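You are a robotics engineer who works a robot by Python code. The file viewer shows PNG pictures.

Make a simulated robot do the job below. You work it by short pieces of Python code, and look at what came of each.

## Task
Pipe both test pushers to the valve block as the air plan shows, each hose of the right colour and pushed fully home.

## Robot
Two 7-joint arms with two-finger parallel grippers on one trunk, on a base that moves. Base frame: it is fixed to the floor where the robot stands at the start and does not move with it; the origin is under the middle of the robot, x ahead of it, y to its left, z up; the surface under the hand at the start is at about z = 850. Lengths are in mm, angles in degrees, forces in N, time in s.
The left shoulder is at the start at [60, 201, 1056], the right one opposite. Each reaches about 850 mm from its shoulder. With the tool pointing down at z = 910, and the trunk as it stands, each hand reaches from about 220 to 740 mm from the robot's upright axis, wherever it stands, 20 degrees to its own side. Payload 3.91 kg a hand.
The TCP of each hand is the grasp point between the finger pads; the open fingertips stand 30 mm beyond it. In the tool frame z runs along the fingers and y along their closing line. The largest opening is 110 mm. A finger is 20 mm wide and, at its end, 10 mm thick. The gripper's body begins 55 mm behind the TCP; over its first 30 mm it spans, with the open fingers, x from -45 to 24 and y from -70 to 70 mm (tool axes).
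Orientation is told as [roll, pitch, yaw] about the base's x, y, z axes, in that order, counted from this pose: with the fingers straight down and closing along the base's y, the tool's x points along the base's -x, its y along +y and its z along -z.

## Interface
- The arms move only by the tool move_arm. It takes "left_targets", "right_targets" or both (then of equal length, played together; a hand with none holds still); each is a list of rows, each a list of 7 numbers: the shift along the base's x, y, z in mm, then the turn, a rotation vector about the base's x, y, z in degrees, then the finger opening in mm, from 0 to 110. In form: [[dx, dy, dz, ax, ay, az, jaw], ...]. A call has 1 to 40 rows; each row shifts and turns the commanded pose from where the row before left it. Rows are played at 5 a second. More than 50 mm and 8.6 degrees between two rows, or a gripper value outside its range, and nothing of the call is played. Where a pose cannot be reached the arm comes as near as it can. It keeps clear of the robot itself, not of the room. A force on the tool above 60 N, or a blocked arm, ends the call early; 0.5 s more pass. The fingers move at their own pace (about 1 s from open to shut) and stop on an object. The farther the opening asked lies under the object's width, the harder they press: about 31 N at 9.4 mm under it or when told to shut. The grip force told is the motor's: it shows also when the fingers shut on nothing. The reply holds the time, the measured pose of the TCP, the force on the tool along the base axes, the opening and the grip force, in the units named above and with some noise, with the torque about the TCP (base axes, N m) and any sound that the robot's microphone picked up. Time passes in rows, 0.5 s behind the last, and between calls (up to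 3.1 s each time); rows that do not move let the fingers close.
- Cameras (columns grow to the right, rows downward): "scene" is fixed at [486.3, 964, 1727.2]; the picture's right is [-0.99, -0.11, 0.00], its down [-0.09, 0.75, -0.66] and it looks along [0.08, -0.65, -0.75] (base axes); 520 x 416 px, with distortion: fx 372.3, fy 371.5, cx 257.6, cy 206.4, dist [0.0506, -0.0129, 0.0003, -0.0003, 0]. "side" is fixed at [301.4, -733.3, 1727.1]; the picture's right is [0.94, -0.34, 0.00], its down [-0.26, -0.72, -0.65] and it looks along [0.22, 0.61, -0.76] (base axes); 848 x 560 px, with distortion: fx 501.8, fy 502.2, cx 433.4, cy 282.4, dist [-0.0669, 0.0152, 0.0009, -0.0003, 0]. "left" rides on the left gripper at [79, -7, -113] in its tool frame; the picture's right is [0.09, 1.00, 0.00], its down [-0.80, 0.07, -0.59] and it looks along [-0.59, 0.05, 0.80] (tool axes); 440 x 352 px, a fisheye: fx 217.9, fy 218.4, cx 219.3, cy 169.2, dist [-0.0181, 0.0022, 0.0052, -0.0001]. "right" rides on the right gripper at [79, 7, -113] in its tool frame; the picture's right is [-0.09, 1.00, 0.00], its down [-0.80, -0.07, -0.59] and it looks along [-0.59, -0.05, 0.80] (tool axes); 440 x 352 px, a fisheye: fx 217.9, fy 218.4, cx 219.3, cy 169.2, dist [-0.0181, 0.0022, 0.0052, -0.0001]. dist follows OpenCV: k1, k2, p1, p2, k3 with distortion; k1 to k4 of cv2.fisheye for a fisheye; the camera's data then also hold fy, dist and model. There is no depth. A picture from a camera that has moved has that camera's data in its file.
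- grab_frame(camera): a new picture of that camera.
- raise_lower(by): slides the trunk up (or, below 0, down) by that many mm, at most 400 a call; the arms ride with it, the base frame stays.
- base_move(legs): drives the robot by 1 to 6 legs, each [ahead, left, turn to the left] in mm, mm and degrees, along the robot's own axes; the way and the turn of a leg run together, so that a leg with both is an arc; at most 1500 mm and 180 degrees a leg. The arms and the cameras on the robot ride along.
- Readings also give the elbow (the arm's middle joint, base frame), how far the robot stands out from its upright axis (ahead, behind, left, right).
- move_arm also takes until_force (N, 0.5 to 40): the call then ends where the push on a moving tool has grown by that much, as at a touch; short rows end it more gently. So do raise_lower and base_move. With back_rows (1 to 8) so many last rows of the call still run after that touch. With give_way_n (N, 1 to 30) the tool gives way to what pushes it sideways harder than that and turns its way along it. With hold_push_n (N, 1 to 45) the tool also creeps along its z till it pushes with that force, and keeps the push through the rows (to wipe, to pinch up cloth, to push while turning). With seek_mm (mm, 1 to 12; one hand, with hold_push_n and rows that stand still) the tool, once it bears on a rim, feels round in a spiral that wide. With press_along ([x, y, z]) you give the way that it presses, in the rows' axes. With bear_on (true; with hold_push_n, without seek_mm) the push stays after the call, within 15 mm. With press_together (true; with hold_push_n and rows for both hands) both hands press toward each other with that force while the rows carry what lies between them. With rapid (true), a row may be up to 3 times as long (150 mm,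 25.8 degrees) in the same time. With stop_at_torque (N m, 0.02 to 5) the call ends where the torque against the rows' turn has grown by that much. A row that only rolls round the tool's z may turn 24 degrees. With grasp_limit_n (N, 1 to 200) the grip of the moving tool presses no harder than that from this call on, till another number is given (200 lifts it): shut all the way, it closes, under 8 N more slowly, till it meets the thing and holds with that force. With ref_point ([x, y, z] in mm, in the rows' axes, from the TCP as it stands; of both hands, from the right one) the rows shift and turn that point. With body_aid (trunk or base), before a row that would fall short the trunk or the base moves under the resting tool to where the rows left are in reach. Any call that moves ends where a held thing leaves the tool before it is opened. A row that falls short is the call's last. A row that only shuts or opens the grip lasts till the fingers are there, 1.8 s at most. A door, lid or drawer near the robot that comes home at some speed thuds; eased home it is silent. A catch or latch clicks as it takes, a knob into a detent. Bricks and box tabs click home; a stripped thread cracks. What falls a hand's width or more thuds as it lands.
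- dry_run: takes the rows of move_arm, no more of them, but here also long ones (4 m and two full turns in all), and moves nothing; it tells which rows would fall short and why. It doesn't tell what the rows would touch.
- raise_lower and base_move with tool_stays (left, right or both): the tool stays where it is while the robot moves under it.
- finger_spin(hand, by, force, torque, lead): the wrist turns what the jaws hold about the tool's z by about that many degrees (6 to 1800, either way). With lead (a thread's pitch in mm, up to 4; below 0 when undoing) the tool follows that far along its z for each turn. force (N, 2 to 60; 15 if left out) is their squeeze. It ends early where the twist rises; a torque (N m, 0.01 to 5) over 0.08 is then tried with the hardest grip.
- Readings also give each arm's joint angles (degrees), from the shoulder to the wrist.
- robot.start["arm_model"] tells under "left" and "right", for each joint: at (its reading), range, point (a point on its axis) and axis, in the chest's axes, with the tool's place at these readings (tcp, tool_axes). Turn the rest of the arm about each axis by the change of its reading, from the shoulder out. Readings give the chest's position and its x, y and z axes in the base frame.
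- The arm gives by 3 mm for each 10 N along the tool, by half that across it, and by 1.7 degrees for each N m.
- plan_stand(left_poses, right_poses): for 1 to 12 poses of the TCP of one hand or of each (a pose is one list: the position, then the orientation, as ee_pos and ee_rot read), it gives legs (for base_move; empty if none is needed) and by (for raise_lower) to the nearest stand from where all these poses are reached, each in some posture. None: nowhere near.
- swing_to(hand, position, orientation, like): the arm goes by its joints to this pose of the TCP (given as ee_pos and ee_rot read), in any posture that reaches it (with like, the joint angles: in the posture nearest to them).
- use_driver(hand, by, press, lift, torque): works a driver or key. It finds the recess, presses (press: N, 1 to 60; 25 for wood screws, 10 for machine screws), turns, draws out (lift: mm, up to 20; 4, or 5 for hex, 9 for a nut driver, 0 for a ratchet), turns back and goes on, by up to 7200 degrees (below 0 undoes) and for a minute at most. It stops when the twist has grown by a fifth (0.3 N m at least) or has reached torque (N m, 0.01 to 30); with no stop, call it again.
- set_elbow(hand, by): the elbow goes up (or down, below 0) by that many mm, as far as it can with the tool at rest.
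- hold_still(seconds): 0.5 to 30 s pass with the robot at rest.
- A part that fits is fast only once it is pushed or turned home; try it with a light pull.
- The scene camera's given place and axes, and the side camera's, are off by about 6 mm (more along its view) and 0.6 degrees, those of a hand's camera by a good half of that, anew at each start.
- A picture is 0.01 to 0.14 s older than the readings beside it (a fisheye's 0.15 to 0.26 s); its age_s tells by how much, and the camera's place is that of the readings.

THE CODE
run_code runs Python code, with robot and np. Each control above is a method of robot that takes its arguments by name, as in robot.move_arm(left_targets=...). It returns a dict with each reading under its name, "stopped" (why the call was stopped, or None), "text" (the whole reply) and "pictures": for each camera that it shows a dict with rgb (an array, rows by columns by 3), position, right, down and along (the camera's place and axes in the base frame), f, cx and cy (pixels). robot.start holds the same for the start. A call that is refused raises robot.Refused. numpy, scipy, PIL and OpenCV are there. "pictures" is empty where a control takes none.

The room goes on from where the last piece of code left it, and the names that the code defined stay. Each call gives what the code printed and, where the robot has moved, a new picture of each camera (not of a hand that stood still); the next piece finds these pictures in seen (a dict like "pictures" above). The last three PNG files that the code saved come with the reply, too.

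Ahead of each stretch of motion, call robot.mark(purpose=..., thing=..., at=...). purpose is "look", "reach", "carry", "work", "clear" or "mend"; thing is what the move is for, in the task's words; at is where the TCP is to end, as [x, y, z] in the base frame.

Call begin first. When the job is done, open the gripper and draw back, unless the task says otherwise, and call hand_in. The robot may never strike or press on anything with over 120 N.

Request:
begin()

```text
The code runs in /workdir/runs/start0.
time: 0.0
left_ee_pos: [352.3, 274.4, 1243.5]
left_ee_rot: [0.0, 0.1, 0.0]
left_ft_force: [1.2, 0.6, 0.5]
left_wrist_torque: [-0.01, 0.01, -0.01]
left_gripper_width: 110.1
left_gripper_force: 0.1
left_joint angles: [-0.2, -1.6, 12.2, 81.3, -19.8, 103.9, 8.2]
left_elbow: [51.9, 318.1, 1373.7]
right_ee_pos: [368.6, -85.0, 1182.7]
right_ee_rot: [0.0, 0.1, 0.1]
right_ft_force: [0.3, -1.0, -0.7]
right_wrist_torque: [0.0, -0.01, -0.03]
right_gripper_width: 110.0
right_gripper_force: 0.1
right_joint angles: [-37.3, 12.4, -1.4, 88.3, -15.8, 91.3, 37.2]
right_elbow: [118.2, -271.6, 1380.0]
trunk travel left (down, up): [-500.0, 90.0]
robot x, y, heading: [-0.4, -2.3, -0.1]
stands out: [420.0, 287.0, 384.0, 348.0]
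chest position: [2.0, 0.4, 1056.4]
chest axes: [[1.0, 0.0, -0.0011], [0.0, 1.0, -0.0004], [0.0011, 0.0004, 1.0]]
at 0 s; pictures: scene, right, left, side
```

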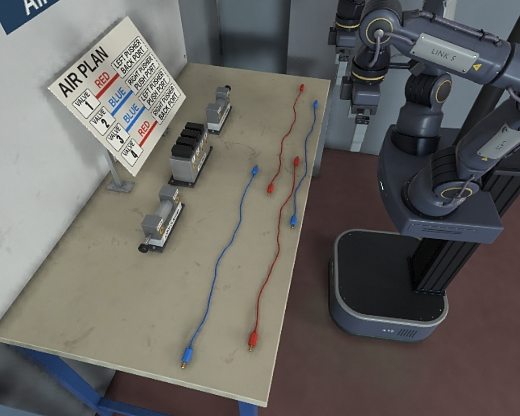

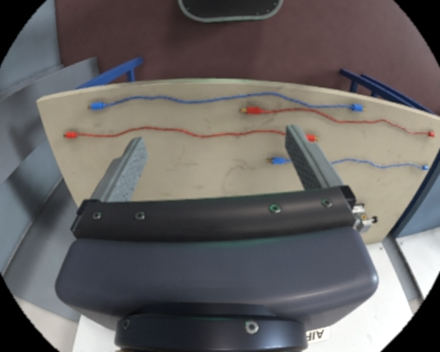

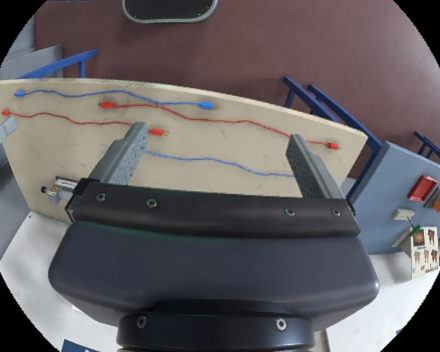

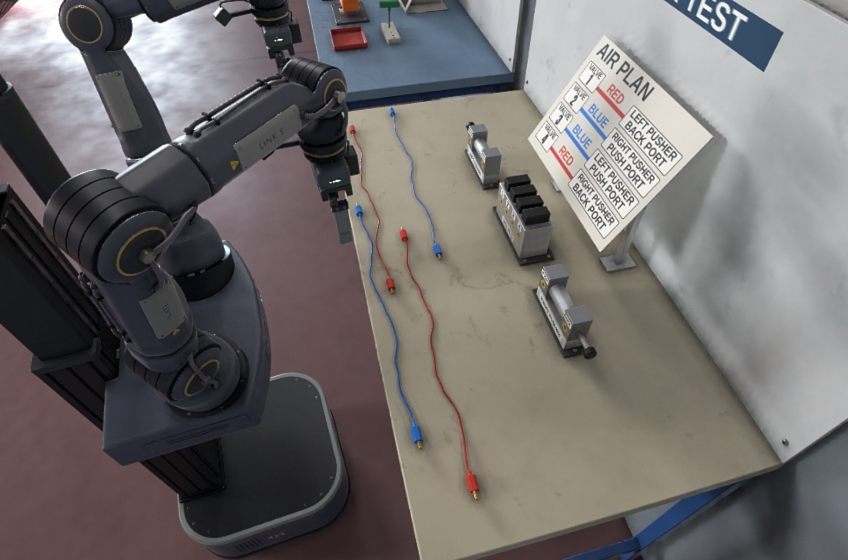

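```python
import cv2, numpy as np, os
from PIL import Image
print(os.getcwd())
st=robot.start
print(st.keys())
for k,p in st['pictures'].items():
    print(k,{a:(b if a!='rgb' else b.shape) for a,b in p.items()})
print(st['arm_model'])
def crop(p,x0,y0,x1,y1,s,name):
    im=p['rgb'] if isinstance(p,dict) else p
    c=im[y0:y1,x0:x1]
    c=cv2.resize(c,None,fx=s,fy=s,interpolation=cv2.INTER_CUBIC)
    Image.fromarray(c).save(name)
P0=st['pictures']
crop(P0['side'],440,20,740,380,3.5,'a.png')
crop(P0['scene'],30,0,260,270,4.5,'b.png')
```

```text
/workdir/runs/start0
dict_keys(['stopped', 'text', 'time', 'left_ee_pos', 'left_ee_rot', 'left_ft_force', 'left_wrist_torque', 'left_gripper_width', 'left_gripper_force', 'left_joint angles', 'left_elbow', 'right_ee_pos', 'right_ee_rot', 'right_ft_force', 'right_wrist_torque', 'right_gripper_width', 'right_gripper_force', 'right_joint angles', 'right_elbow', 'trunk travel left (down, up)', 'robot x, y, heading', 'stands out', 'chest position', 'chest axes', 'pictures', 'arm_model'])
scene {'position': array([ 486.3,  964. , 1727.2]), 'right': array([-0.9934, -0.1147,  0.    ]), 'down': array([-0.0863,  0.7472, -0.659 ]), 'along': array([ 0.0756, -0.6546, -0.7522]), 'f': 372.3, 'cx': 257.6, 'cy': 206.4, 'fy': 371.5, 'dist': array([ 0.0506, -0.0129,  0.0003, -0.0003,  0.    ]), 'model': 'radial', 'age_s': 0.043, 'rgb': (416, 520, 3)}
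right {'position': array([ 287.8,  -78.8, 1296. ]), 'right': array([ 0.0871,  0.9962, -0.0014]), 'down': array([ 0.801 , -0.0691,  0.5945]), 'along': array([ 0.5922, -0.0529, -0.804 ]), 'f': 217.9, 'cx': 219.3, 'cy': 169.2, 'fy': 218.4, 'dist': array([-0.0181,  0.0022,  0.0052, -0.0001]), 'model': 'fisheye', 'age_s': 0.217, 'rgb': (352, 440, 3)}
left {'position': array([ 272.5,  267.1, 1355.6]), 'right': array([-8.88e-02,  9.96e-01,  2.00e-04]), 'down': array([0.8005, 0.0712, 0.5951]), 'along': array([ 0.5927,  0.053 , -0.8037]), 'f': 217.9, 'cx': 219.3, 'cy': 169.2, 'fy': 218.4, 'dist': array([-0.0181,  0.0022,  0.0052, -0.0001]), 'model': 'fisheye', 'age_s': 0.218, 'rgb': (352, 440, 3)}
side {'position': array([ 301.4, -733.3, 1727.1]), 'right': array([ 0.9397, -0.3419,  0.    ]), 'down': array([-0.2612, -0.718 , -0.6452]), 'along': array([ 0.2206,  0.6063, -0.764 ]), 'f': 501.8, 'cx': 433.4, 'cy': 282.4, 'fy': 502.2, 'dist': array([-0.0669,  0.0152,  0.0009, -0.0003,  0.    ]), 'model': 'radial', 'age_s': 0.048, 'rgb': (560, 848, 3)}
{'left': {'at': [-0.24, -1.63, 12.2, 81.28, -19.83, 103.95, 8.21], 'range': [[-129.0, 129.0], [-84.0, 118.0], [-147.0, 147.0], [2.0, 152.0], [-164.0, 164.0], [-115.0, 115.0], [-172.0, 172.0]], 'point': [[59.0, 145.9, -150.8], [58.8, 201.0, 0.4], [55.8, 235.7, 95.6], [48.8, 316.8, 317.8], [144.7, 302.9, 341.9], [348.4, 273.5, 393.3], [348.5, 273.5, 323.3]], 'axis': [[-0.0011, 0.3425, 0.9395], [0.0046, 0.9395, -0.3425], [0.0295, -0.3425, -0.9391], [0.2157, 0.9195, -0.3286], [-0.9603, 0.1387, -0.2422], [0.1428, 0.9897, 0.0006], [-0.0012, -0.0004, 1.0]], 'slides': [False, False, False, False, False, False, False], 'tcp': [348.7, 273.6, 188.3], 'tool_axes': [[-1.0, 0.0, -0.0012], [0.0, 1.0, 0.0004], [0.0012, 0.0004, -1.0]]}, 'right': {'at': [-37.29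, 12.38, -1.44, 88.3, -15.83, 91.32, 37.16], 'range': [[-129.0, 129.0], [-84.0, 118.0], [-147.0, 147.0], [2.0, 152.0], [-164.0, 164.0], [-115.0, 115.0], [-172.0, 172.0]], 'point': [[59.0, -146.6, -151.0], [58.8, -201.8, 0.2], [76.0, -223.4, 97.8], [116.1, -273.9, 325.4], [195.6, -213.6, 327.9], [364.7, -85.5, 333.0], [364.7, -85.5, 263.0]], 'axis': [[0.0011, 0.3433, -0.9393], [-0.6061, 0.7473, 0.2724], [0.1695, -0.2133, 0.9622], [-0.5865, 0.7628, 0.2724], [0.7967, 0.6038, 0.0243], [-0.604, 0.797, -0.0004], [0.0012, 0.0005, -1.0]], 'slides': [False, False, False, False, False, False, False], 'tcp': [364.9, -85.4, 128.0], 'tool_axes': [[-1.0, 0.0001, -0.0012], [0.0001, 1.0, 0.0005], [0.0012, 0.0005, -1.0]]}}
at 0 s; pictures: a.png, b.png
```

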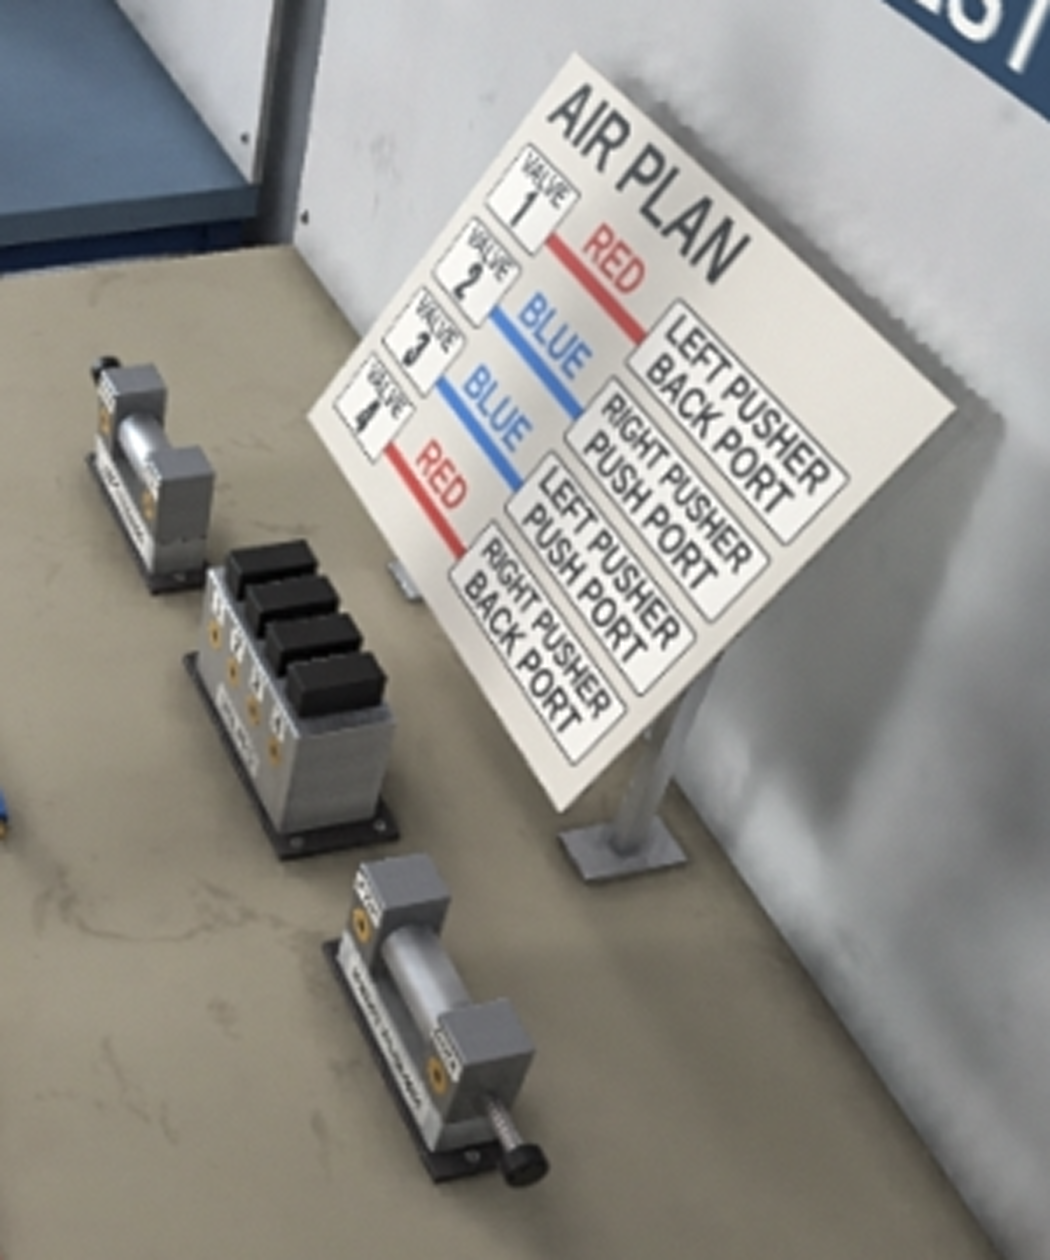

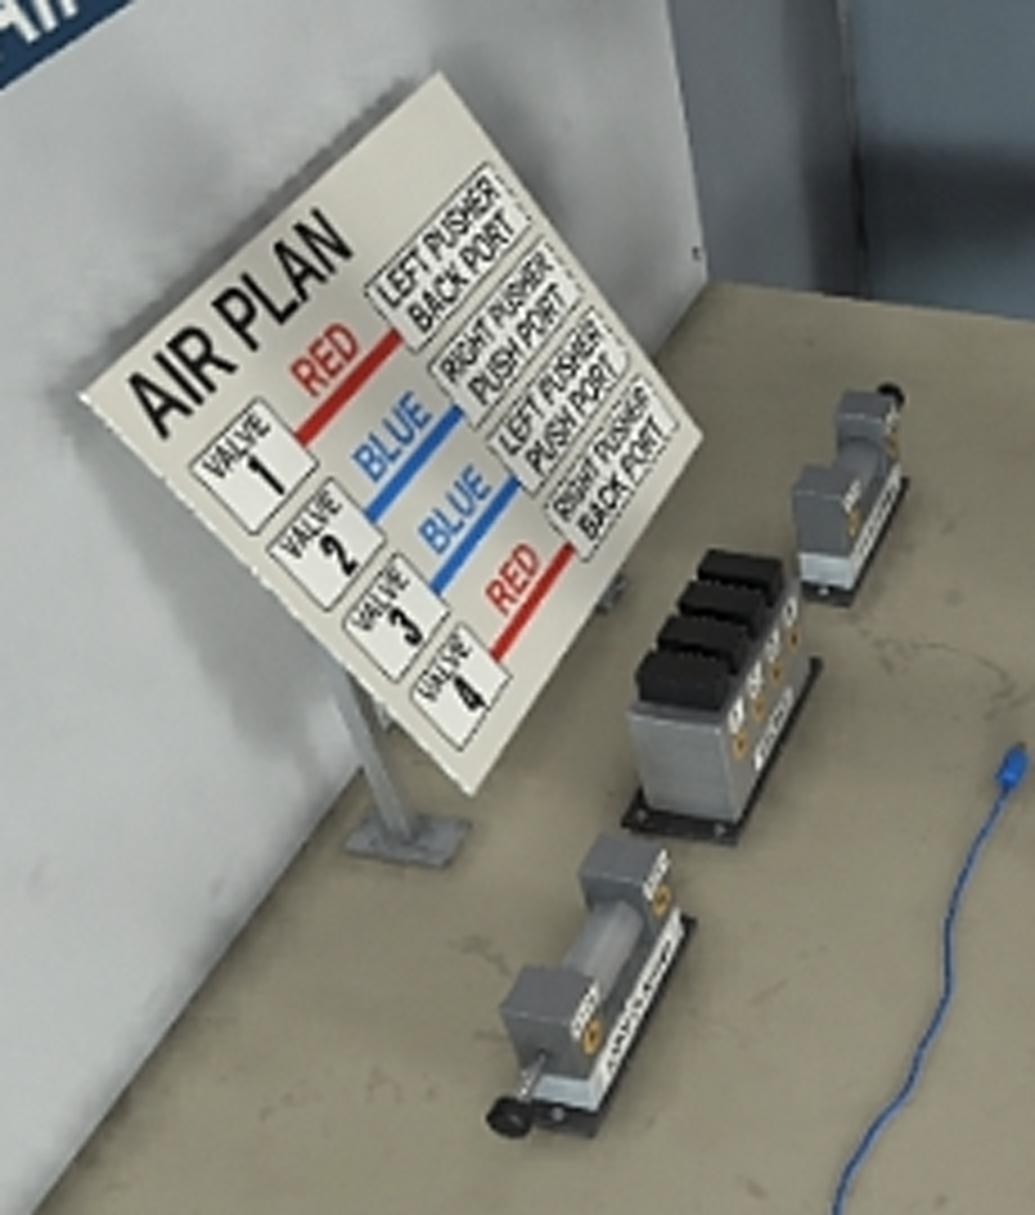

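```python
def avg(cam,n=6):
    ps=[robot.grab_frame(camera=cam)['pictures'][cam] for i in range(n)]
    p=dict(ps[-1]); p['rgb']=np.mean([q['rgb'].astype(float) for q in ps],0).round().astype(np.uint8)
    return p
def KD(p):
    return np.array([[p['f'],0,p['cx']],[0,p['fy'],p['cy']],[0,0,1.]]), np.array(p['dist'],float)
def Rm(p):
    R=np.array([p['right'],p['down'],p['along']],float)
    u,s,vt=np.linalg.svd(R); return u@vt
def ray(p,uv):
    K,D=KD(p); pts=np.array(uv,float).reshape(-1,1,2)
    if p['model']=='fisheye': n=cv2.fisheye.undistortPoints(pts,K,D)
    else: n=cv2.undistortPoints(pts,K,D)
    n=n.reshape(-1,2); d=np.c_[n,np.ones(len(n))]@Rm(p)
    d/=np.linalg.norm(d,axis=1)[:,None]
    return d[0] if np.ndim(uv)==1 else d
def proj(p,X):
    K,D=KD(p); Xc=(np.array(X,float).reshape(-1,3)-p['position'])@Rm(p).T
    if p['model']=='fisheye':
        r=np.hypot(Xc[:,0],Xc[:,1]); th=np.arctan2(r,Xc[:,2])
        td=th*(1+D[0]*th**2+D[1]*th**4+D[2]*th**6+D[3]*th**8)
        uv=np.c_[K[0,0]*td*Xc[:,0]/np.maximum(r,1e-9)+K[0,2],K[1,1]*td*Xc[:,1]/np.maximum(r,1e-9)+K[1,2]]
    else: uv=cv2.projectPoints(Xc,np.zeros(3),np.zeros(3),K,D)[0].reshape(-1,2)
    return uv[0] if np.ndim(X)==1 else uv
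def onz(p,uv,z):
    d=ray(p,uv); o=p['position']
    if d.ndim==1: return o+d*(z-o[2])/d[2]
    return o+d*((z-o[2])/d[:,2])[:,None]
def tri(*obs):
    A=np.zeros((3,3));b=np.zeros(3)
    for p,uv in obs:
        d=ray(p,uv);M=np.eye(3)-np.outer(d,d);A+=M;b+=M@p['position']
    X=np.linalg.solve(A,b)
    return X,[np.round(proj(p,X)-uv,1) for p,uv in obs]
from PIL import ImageDraw
def gcrop(p,x0,y0,x1,y1,s,name=None,step=10,pts=None):
    im=p['rgb'] if isinstance(p,dict) else p
    c=cv2.resize(im[y0:y1,x0:x1],None,fx=s,fy=s,interpolation=cv2.INTER_CUBIC)
    I=Image.fromarray(c);d=ImageDraw.Draw(I)
    for x in range((x0+step-1)//step*step,x1,step):
        X=(x-x0+.5)*s; d.line([X,0,X,8],fill=(255,255,0)); d.text((X+2,8),str(x),fill=(255,255,0))
    for y in range((y0+step-1)//step*step,y1,step):
        Y=(y-y0+.5)*s; d.line([0,Y,8,Y],fill=(255,255,0)); d.text((10,Y-5),str(y),fill=(255,255,0))
    if pts is not None:
        for u,v in pts:
            X=(u-x0+.5)*s;Y=(v-y0+.5)*s
            d.line([X-5,Y,X+5,Y],fill=(0,255,0));d.line([X,Y-5,X,Y+5],fill=(0,255,0))
    if name: I.save(name)
    return I
S0=avg('side');C0=avg('scene')
gcrop(S0,455,110,605,370,5,'a.png')
gcrop(C0,130,75,240,260,7,'b.png')
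```

```text
at 0 s; pictures: a.png, b.png
```

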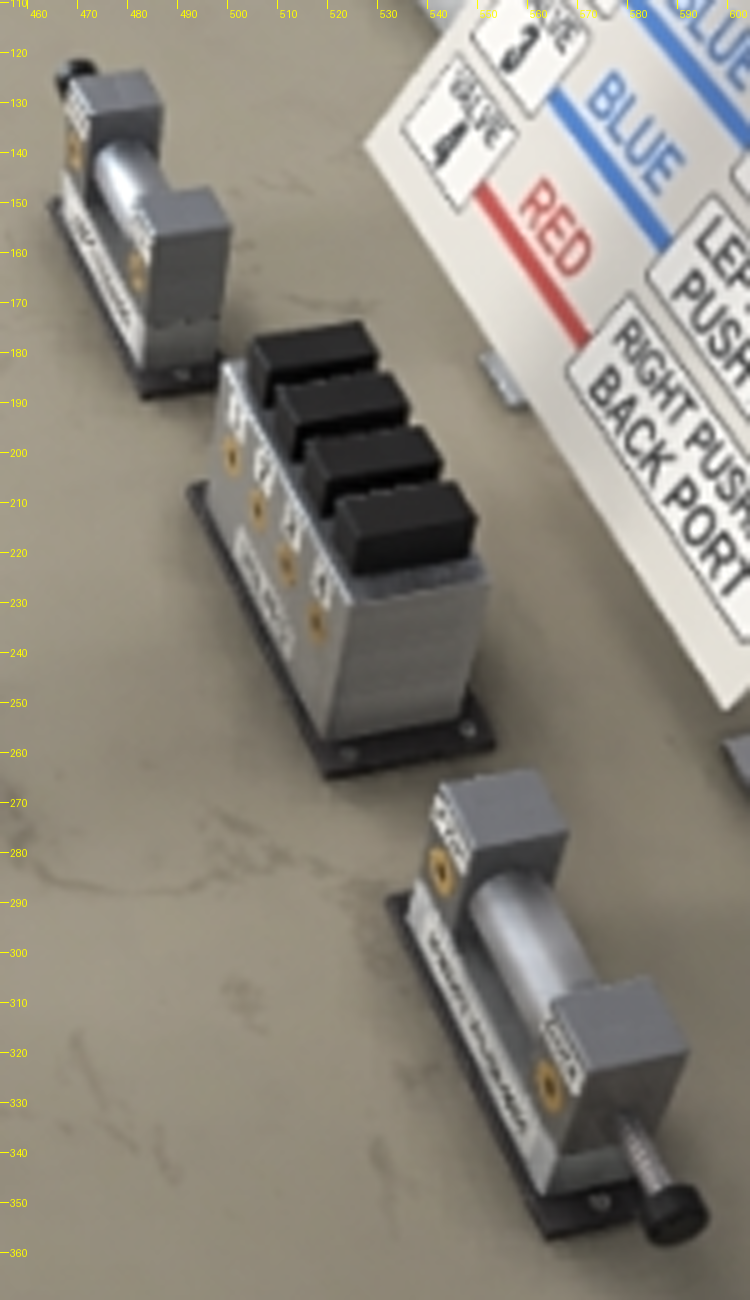

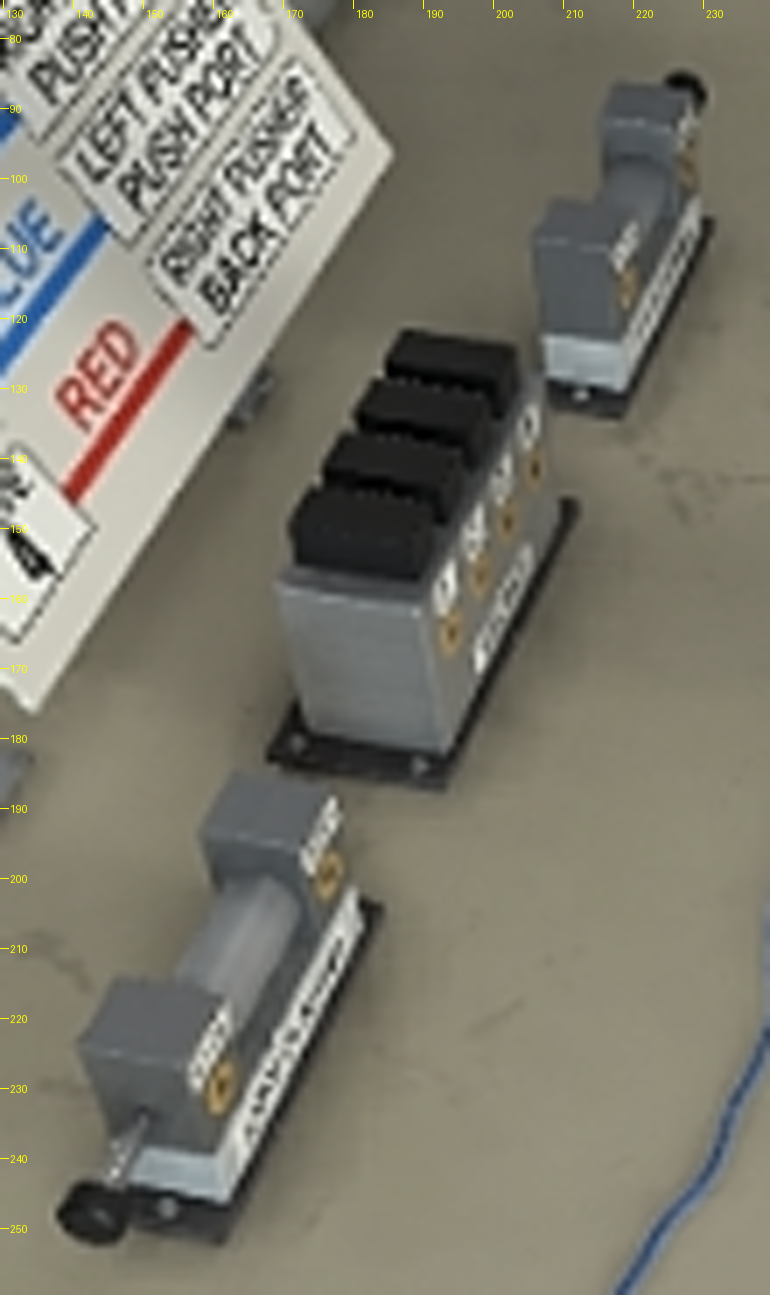

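```python
def S(x,y): return (455+x/5-.5,110+y/5-.5)
def C(x,y): return (130+x/7-.5,75+y/7-.5)
ports={'Lout':(S(73,152),C(220,1087)),'Lin':(S(137,273),C(327,876)),'V1':(S(232,457),C(451,633)),'V2':(S(258,511),C(480,576)),'V3':(S(287,566),C(508,521)),'V4':(S(317,623),C(535,468)),'Rin':(S(441,872),C(627,287)),'Rout':(S(549,1086),C(688,164))}
PT={}
for k,(s,c) in ports.items():
    X,e=tri((S0,s),(C0,c));PT[k]=X;print(k,X.round(1),e)
gcrop(S0,335,95,455,305,5,'a.png')
gcrop(S0,390,405,500,510,8,'b.png')
gcrop(C0,170,75,330,380,4,'c.png')
```

```text
Lout [816.1 373.4 913.6] [array([ 1.6, -0.9]), array([1.8, 0.8])]
Lin [804.6 258.6 912.8] [array([ 1.5, -0.8]), array([1.4, 0.7])]
V1 [787.7 104.6 913. ] [array([ 1.4, -0.7]), array([1.1, 0.6])]
V2 [783.   64.3 912.9] [array([ 1.5, -0.8]), array([1.1, 0.6])]
V3 [778.6  24.  913.2] [array([ 1.4, -0.7]), array([1. , 0.5])]
V4 [774.1 -16.2 913.7] [array([ 1.3, -0.7]), array([0.9, 0.5])]
Rin [ 757.1 -169.7  912.8] [array([ 1.4, -0.7]), array([0.8, 0.4])]
Rout [ 744.  -284.5  914.5] [array([ 1.4, -0.6]), array([0.7, 0.4])]
at 0 s; pictures: a.png, b.png, c.png
```

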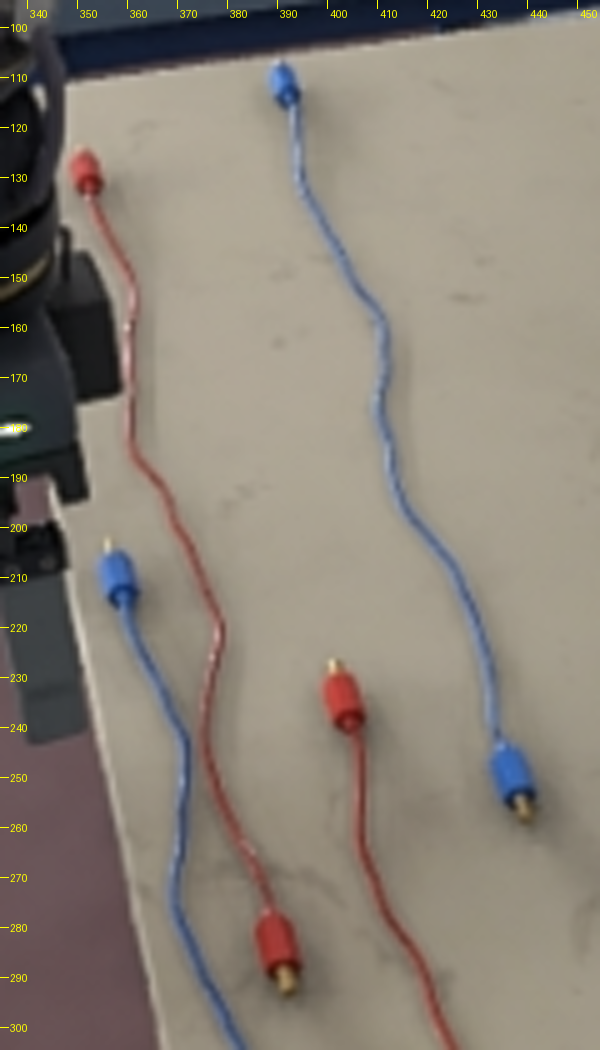

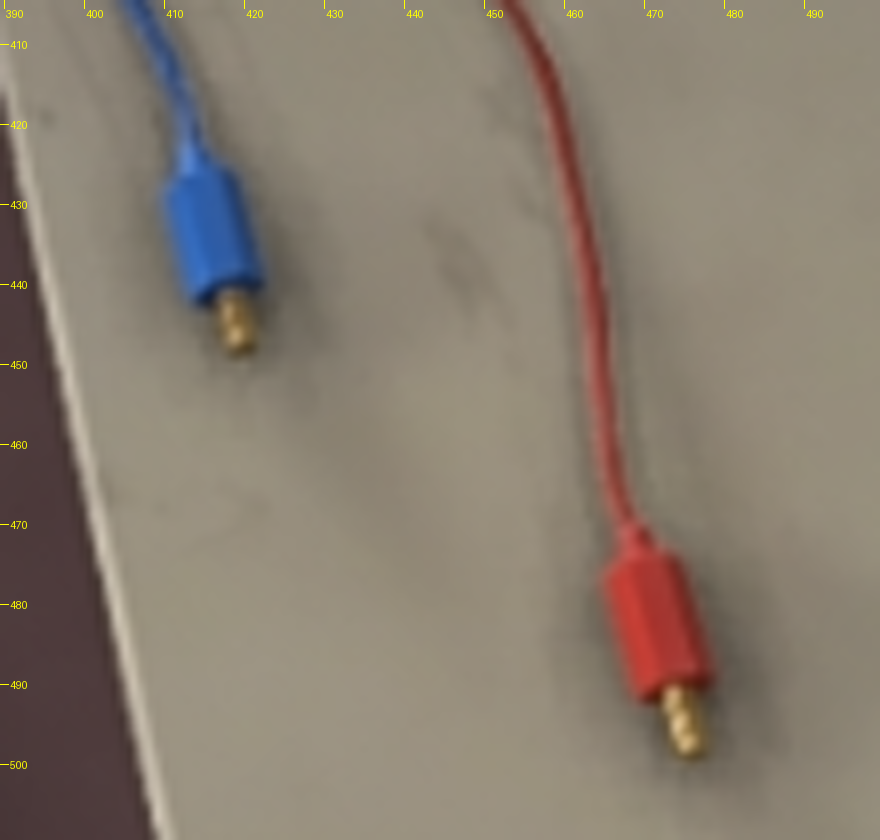

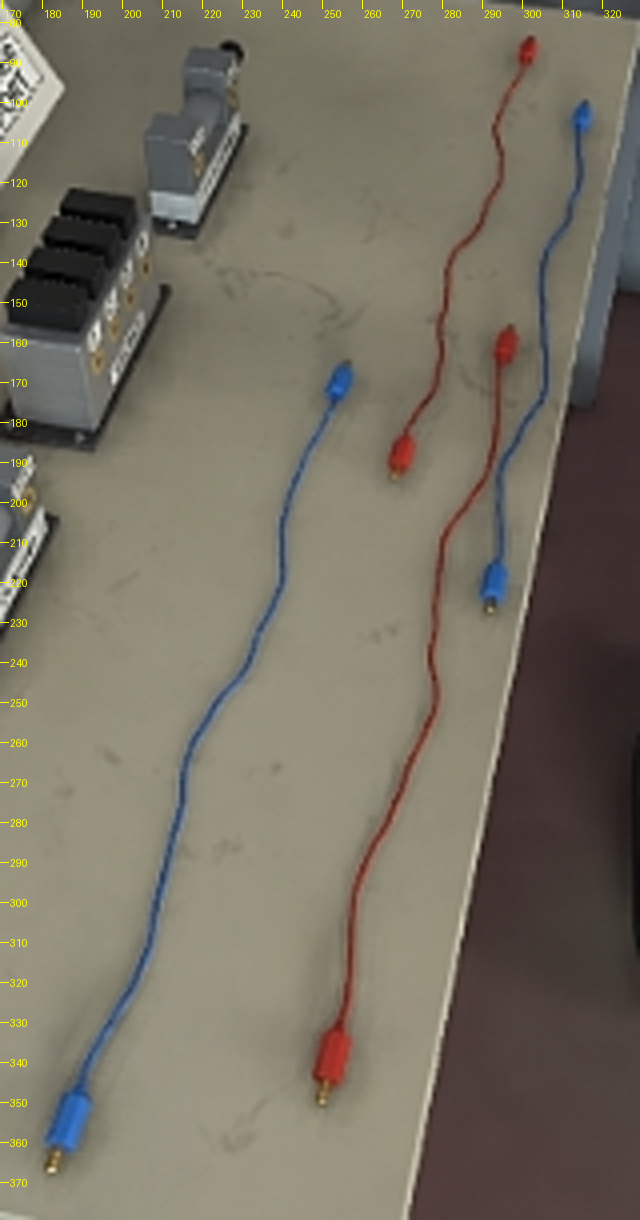

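```python
L0=avg('left');R0=avg('right')
def Sa(x,y): return (335+x/5-.5,95+y/5-.5)
def Sb(x,y): return (390+x/8-.5,405+y/8-.5)
def Cc(x,y): return (170+x/4-.5,75+y/4-.5)
plugs={'BL_l':(Sa(284,83),Cc(68,1120)),'BL_r':(Sa(513,773),Cc(340,381)),
'RL_l':(Sa(86,172),Cc(332,1055)),'RL_r':(Sa(278,943),Cc(505,345)),
'BR_l':(Sa(118,577),Cc(493,581)),'BR_r':(Sb(212,235),Cc(582,116)),
'RR_l':(Sa(342,700),Cc(402,453)),'RR_r':(Sb(658,625),Cc(528,50))}
PL={}
for k,(s,c) in plugs.items():
    X,e=tri((S0,s),(C0,c));PL[k]=X;print(k,X.round(1),e)
gcrop(L0,0,60,380,200,3,'a.png',step=20,pts=proj(L0,np.array(list(PL.values()))))
gcrop(R0,40,70,440,240,3,'b.png',step=20,pts=proj(R0,np.array(list(PL.values()))))
# top-down rectified view
def topdown(p,z=853,x0=350,x1=1050,y0=-650,y1=800,s=0.9):
    xs=np.arange(x1,x0,-1/s);ys=np.arange(y1,y0,-1/s)
    XX,YY=np.meshgrid(xs,ys,indexing='ij')
    uv=proj(p,np.c_[XX.ravel(),YY.ravel(),np.full(XX.size,z)]).astype(np.float32)
    im=cv2.remap(p['rgb'],uv[:,0].reshape(XX.shape),uv[:,1].reshape(XX.shape),cv2.INTER_CUBIC)
    I=Image.fromarray(im);d=ImageDraw.Draw(I)
    for x in range(int(np.ceil(x0/100))*100,x1,100): d.line([0,(x1-x)*s,10,(x1-x)*s],fill=(255,255,0));d.text((12,(x1-x)*s-5),str(x),fill=(255,255,0))
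    for y in range(int(np.ceil(y0/100))*100,y1,100): d.line([(y1-y)*s,0,(y1-y)*s,10],fill=(255,255,0));d.text(((y1-y)*s,12),str(y),fill=(255,255,0))
    return np.array(I)
Image.fromarray(np.vstack([topdown(S0),topdown(C0)])).save('c.png')
```

```text
BL_l [676.3 676.4 862.4] [array([ 1.7, -0.6]), array([2.5, 0.8])]
BL_r [599.1  49.  861.5] [array([ 1.4, -0.5]), array([1. , 0.3])]
RL_l [532.3 622.  860.8] [array([ 1.8, -0.4]), array([2.3, 0.6])]
RL_r [462.7 -14.1 860.4] [array([ 1.6, -0.4]), array([1. , 0.2])]
BR_l [457.6 251.2 860.3] [array([ 1.9, -0.4]), array([1.6, 0.3])]
BR_r [ 402.6 -371.4  859.4] [array([ 1.6, -0.4]), array([0.7, 0.1])]
RR_l [538.4 125.8 859.9] [array([ 1.7, -0.5]), array([1.3, 0.4])]
RR_r [ 462.8 -487.2  860.3] [array([ 1.2, -0.4]), array([0.5, 0.1])]
at 0 s; pictures: a.png, b.png, c.png
```

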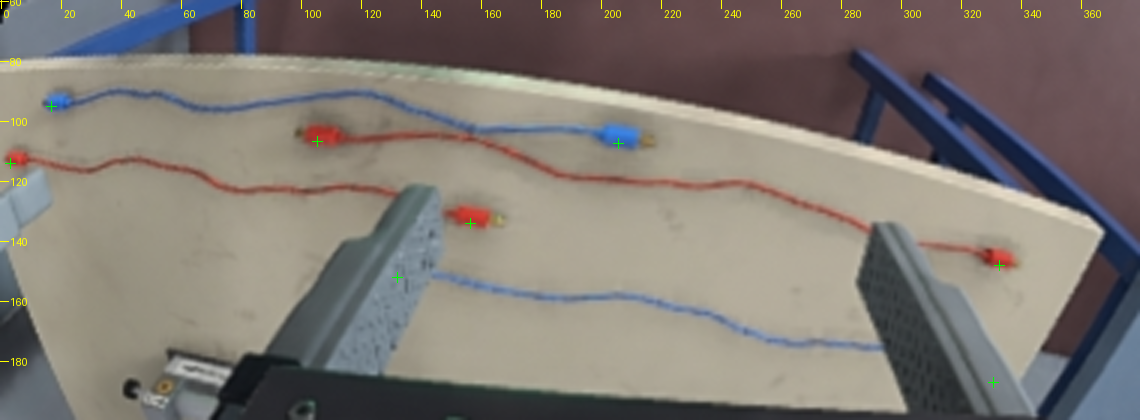

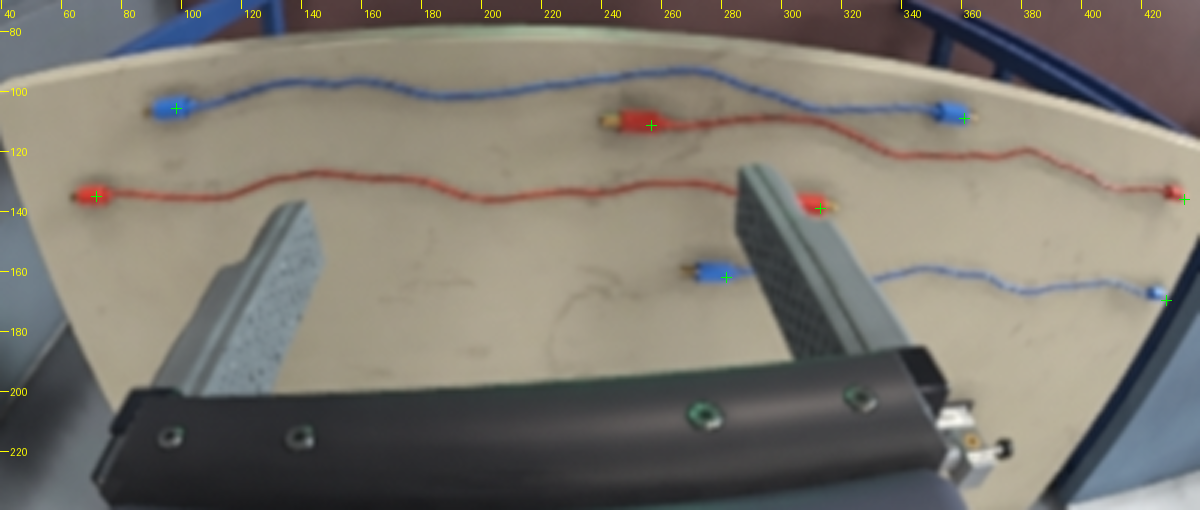

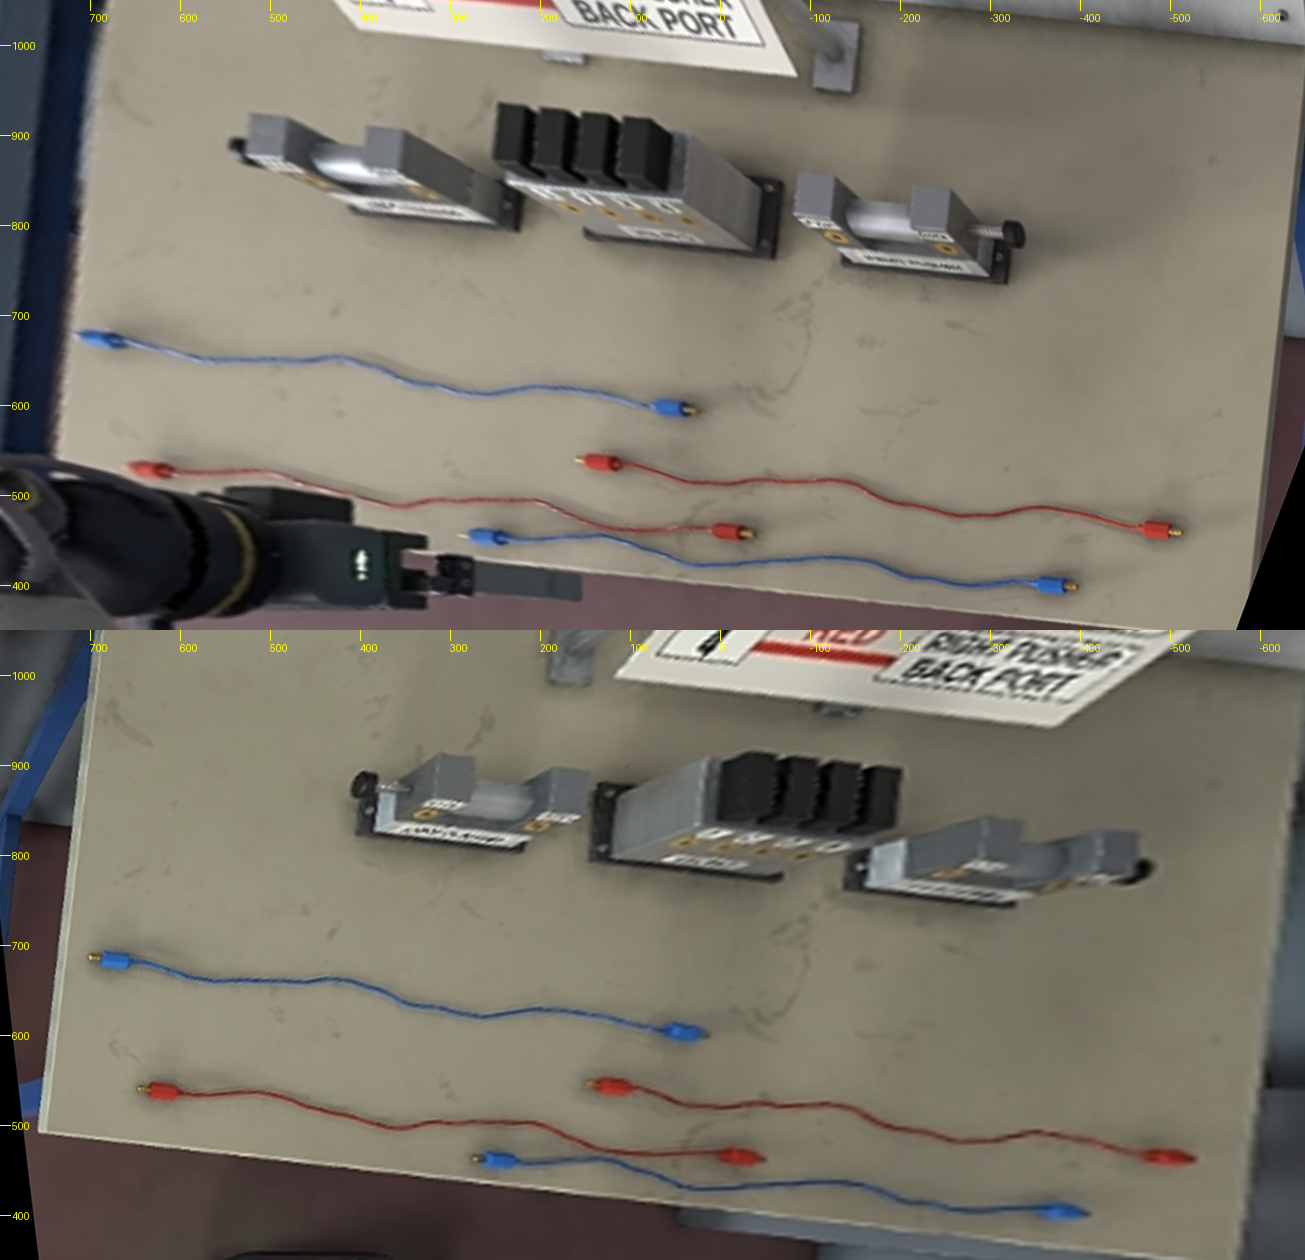

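```python
from scipy.spatial.transform import Rotation as Rot
from scipy.optimize import least_squares
R0m=np.diag([-1.,1,-1])
def rpy2R(r): return Rot.from_euler('xyz',r,degrees=True).as_matrix()@R0m
def R2rpy(R): return Rot.from_matrix(R@R0m).as_euler('xyz',degrees=True)
# sign corners, chest front
for n,s,c in [('sign bl',(527.5,138.5),(134,176)),('sign br',(600,251.5),(185.5,96.5)),('sign tl',(604,35),(47.5,87.5)),('sign tr',(713,136.5),(128,16)),
  ('blk top front right',S(353,603),C(541,378)),('blk top front left',S(222,366),C(424,606))]:
    X,e=tri((S0,s),(C0,c));print(n,X.round(0),e)
AM=st['arm_model']
def fk(h,q):
    m=AM[h];R=np.eye(3);t=np.zeros(3);pts=[]
    for i in range(7):
        a=np.array(m['axis'][i]);a=a/np.linalg.norm(a);p=np.array(m['point'][i])
        pts.append(R@p+t)
        Ri=Rot.from_rotvec(a*np.radians(q[i]-m['at'][i])).as_matrix()
        t=t+R@(p-Ri@p);R=R@Ri
    return R@np.array(m['tcp'])+t,R@np.array(m['tool_axes']).T,np.array(pts)
TH=25
def axis_dir(yaw): return np.array([np.cos(np.radians(yaw)),np.sin(np.radians(yaw)),0])
def tcp_for(c,yaw,th=TH,d=24.):
    R=rpy2R([0,-th,yaw]); return np.array(c)-R[:,2]*d
YP=-6.3
LP=[];RP=[]
for k in ['BL_l','RL_l','RR_l','BR_l']: LP.append(list(tcp_for(PL[k],84))+[0,-TH,84])
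for k in ['Lin','Lout','V4','V2']: LP.append(list(tcp_for(PT[k]-axis_dir(YP)*18,YP))+[0,-TH,YP])
for k in ['BL_r','RL_r','RR_r','BR_r']: RP.append(list(tcp_for(PL[k],-96))+[0,-TH,-96])
for k in ['V3','V1','Rout','Rin']: RP.append(list(tcp_for(PT[k]-axis_dir(YP)*18,YP))+[0,-TH,YP])
print(np.round(LP),np.round(RP))
r=robot.plan_stand(left_poses=np.array(LP).tolist(),right_poses=np.array(RP).tolist());print(r)
```

```text
sign bl [921. 241. 979.] [array([ 1.4, -1. ]), array([1.4, 0.8])]
sign br [ 875. -177.  978.] [array([ 1.2, -0.7]), array([0.7, 0.5])]
sign tl [1070.  224. 1236.] [array([ 1. , -1.2]), array([1.2, 1.1])]
sign tr [1022. -195. 1236.] [array([ 0.4, -0.4]), array([0.2, 0.2])]
blk top front right [774. -42. 949.] [array([ 1. , -0.5]), array([0.6, 0.3])]
blk top front left [789. 129. 951.] [array([ 1.4, -0.8]), array([1.1, 0.6])]
[[675. 666. 884.   0. -25.  84.]
 [531. 612. 883.   0. -25.  84.]
 [537. 116. 882.   0. -25.  84.]
 [457. 241. 882.   0. -25.  84.]
 [777. 262. 935.   0. -25.  -6.]
 [788. 377. 935.   0. -25.  -6.]
 [746. -13. 935.   0. -25.  -6.]
 [755.  67. 935.   0. -25.  -6.]] [[ 600.   59.  883.    0.  -25.  -96.]
 [ 464.   -4.  882.    0.  -25.  -96.]
 [ 464. -477.  882.    0.  -25.  -96.]
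 [ 404. -361.  881.    0.  -25.  -96.]
 [ 751.   27.  935.    0.  -25.   -6.]
 [ 760.  108.  935.    0.  -25.   -6.]
 [ 716. -281.  936.    0.  -25.   -6.]
 [ 729. -167.  935.    0.  -25.   -6.]]
{'stopped': None, 'text': 'legs: [[150.0, 75.0, 0.0]]\nby: 0.0', 'legs': [[150.0, 75.0, 0.0]], 'by': 0.0, 'pictures': {}}
at 0 s; pictures: scene, side
```

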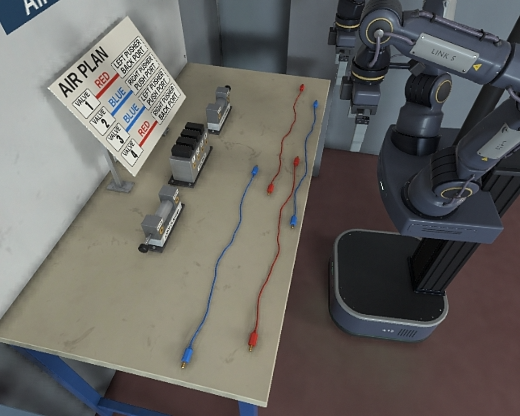

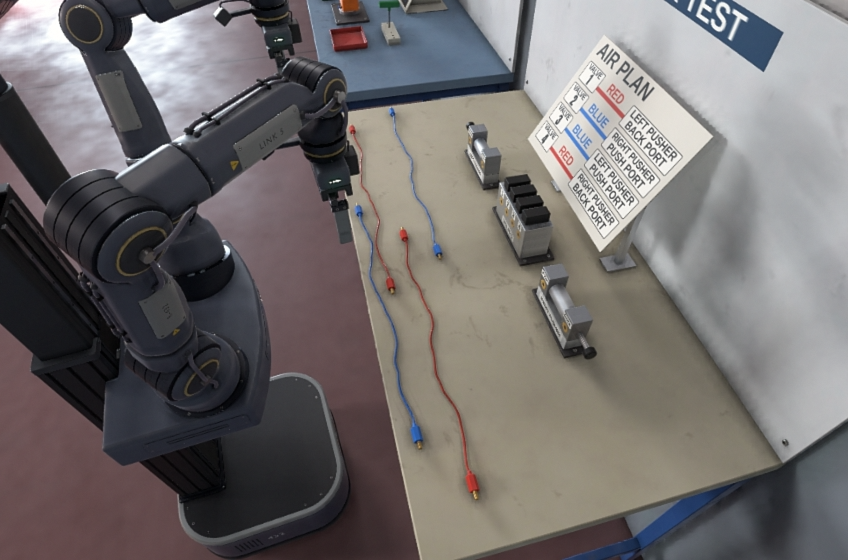

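```python
from scipy.interpolate import PchipInterpolator, CubicSpline
from scipy.spatial.transform import Slerp
LAST=dict(st)
def pose(h,r=None):
    r=r or LAST
    return np.array(r[h+'_ee_pos'],float),np.array(r[h+'_ee_rot'],float)
def curve(wps):
    # wps: list of (pos, rpy, jaw); returns dense samples with a cost arc length
    W=np.array([list(p)+list(r)+[j] for p,r,j in wps],float)
    d=np.array([max(np.linalg.norm(W[i+1,:3]-W[i,:3])/45,np.linalg.norm(W[i+1,3:6]-W[i,3:6])/8,1e-3) for i in range(len(W)-1)])
    u=np.r_[0,np.cumsum(d)];f=PchipInterpolator(u,W);D=f(np.linspace(0,u[-1],600))
    Rs=Rot.from_euler('xyz',D[:,3:6],degrees=True)
    c=np.maximum(np.linalg.norm(np.diff(D[:,:3],axis=0),axis=1)/46,np.degrees((Rs[1:]*Rs[:-1].inv()).magnitude())/8.1)+1e-9
    return D,np.r_[0,np.cumsum(c)]
def prof(n):
    v=np.ones(n)
    if n>=5: v[0]=.55;v[-1]=.35;v[-2]=.7
    elif n>=2: v[-1]=.6
    return np.r_[0,np.cumsum(v)]/v.sum(),v.sum()
def mkrows(D,s,n):
    t=prof(n)[0]*s[-1];Q=np.array([np.interp(t,s,D[:,k]) for k in range(7)]).T
    Rs=Rot.from_euler('xyz',Q[:,3:6],degrees=True)
    return np.c_[np.diff(Q[:,:3],axis=0),np.degrees((Rs[1:]*Rs[:-1].inv()).as_rotvec()),np.clip(Q[1:,6],0,110)].round(3).tolist()
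def plan(left=None,right=None,nmin=1,slow=1.,starts=None):
    cs={}
    for h,w in (('left',left),('right',right)):
        if w is None: continue
        p,r=starts[h] if starts else pose(h)
        cs[h]=curve([(p,r,JAW[h])]+list(w))
    need=max(s[-1] for D,s in cs.values())*slow
    n=nmin
    while prof(n)[1]<need: n+=1
    return {h+'_targets':mkrows(D,s,n) for h,(D,s) in cs.items()}
JAW={'left':110.,'right':110.}
def show(r):
    print('t',r.get('time'),'stopped',r['stopped'])
    for h in('left','right'):
        if h+'_ee_pos' in r: print(' ',h,r[h+'_ee_pos'],r[h+'_ee_rot'],'F',r[h+'_ft_force'],'T',r[h+'_wrist_torque'],'w',r[h+'_gripper_width'],r[h+'_gripper_force'],'q',r[h+'_joint angles'])
    ex=[l for l in r['text'].split('\n') if not l.startswith(('left_','right_','time','trunk travel','robot x','stands out','chest'))]
    if ex: print('  ',ex)
def go(rows,**kw):
    r=robot.move_arm(**rows,**kw);LAST.update(r)
    for h in('left','right'):
        if h+'_targets' in rows: JAW[h]=rows[h+'_targets'][-1][6]
    show(r);return r
def longrows(h,poses,off):
    p,r=pose(h);R=rpy2R(r);rows=[]
    for q in poses:
        p2=np.array(q[:3])-off;R2=rpy2R(q[3:])
        rows.append(list(p2-p)+list(np.degrees(Rot.from_matrix(R2@R.T).as_rotvec()))+[40.]);p,R=p2,R2
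    return np.array(rows).tolist()
def up(q,dz=80,dx=0): q=list(q);q[2]+=dz;q[0]+=dx;return q
for off in ([150,75,0],[130,100,0]):
  for i,j in ((0,0),(2,2),(1,1),(3,3)):
    l=[up(LP[i]),LP[i],up(LP[i]),up(LP[4+i],20,-60),LP[4+i]];rr=[up(RP[j]),RP[j],up(RP[j]),up(RP[4+j],20,-60),RP[4+j]]
    r=robot.dry_run(left_targets=longrows('left',l,np.array(off)),right_targets=longrows('right',rr,np.array(off)));print(off,i,r['text'])
gcrop(S0,90,200,400,560,3,'a.png',step=20);gcrop(C0,310,120,520,360,4,'b.png',step=20)
```

```text
[150, 75, 0] 0 every row is in reach
[150, 75, 0] 2 every row is in reach
[150, 75, 0] 1 every row is in reach
[150, 75, 0] 3 every row is in reach
[130, 100, 0] 0 every row is in reach
[130, 100, 0] 2 every row is in reach
[130, 100, 0] 1 every row is in reach
[130, 100, 0] 3 every row is in reach
at 0 s; pictures: scene, side, a.png, b.png
```

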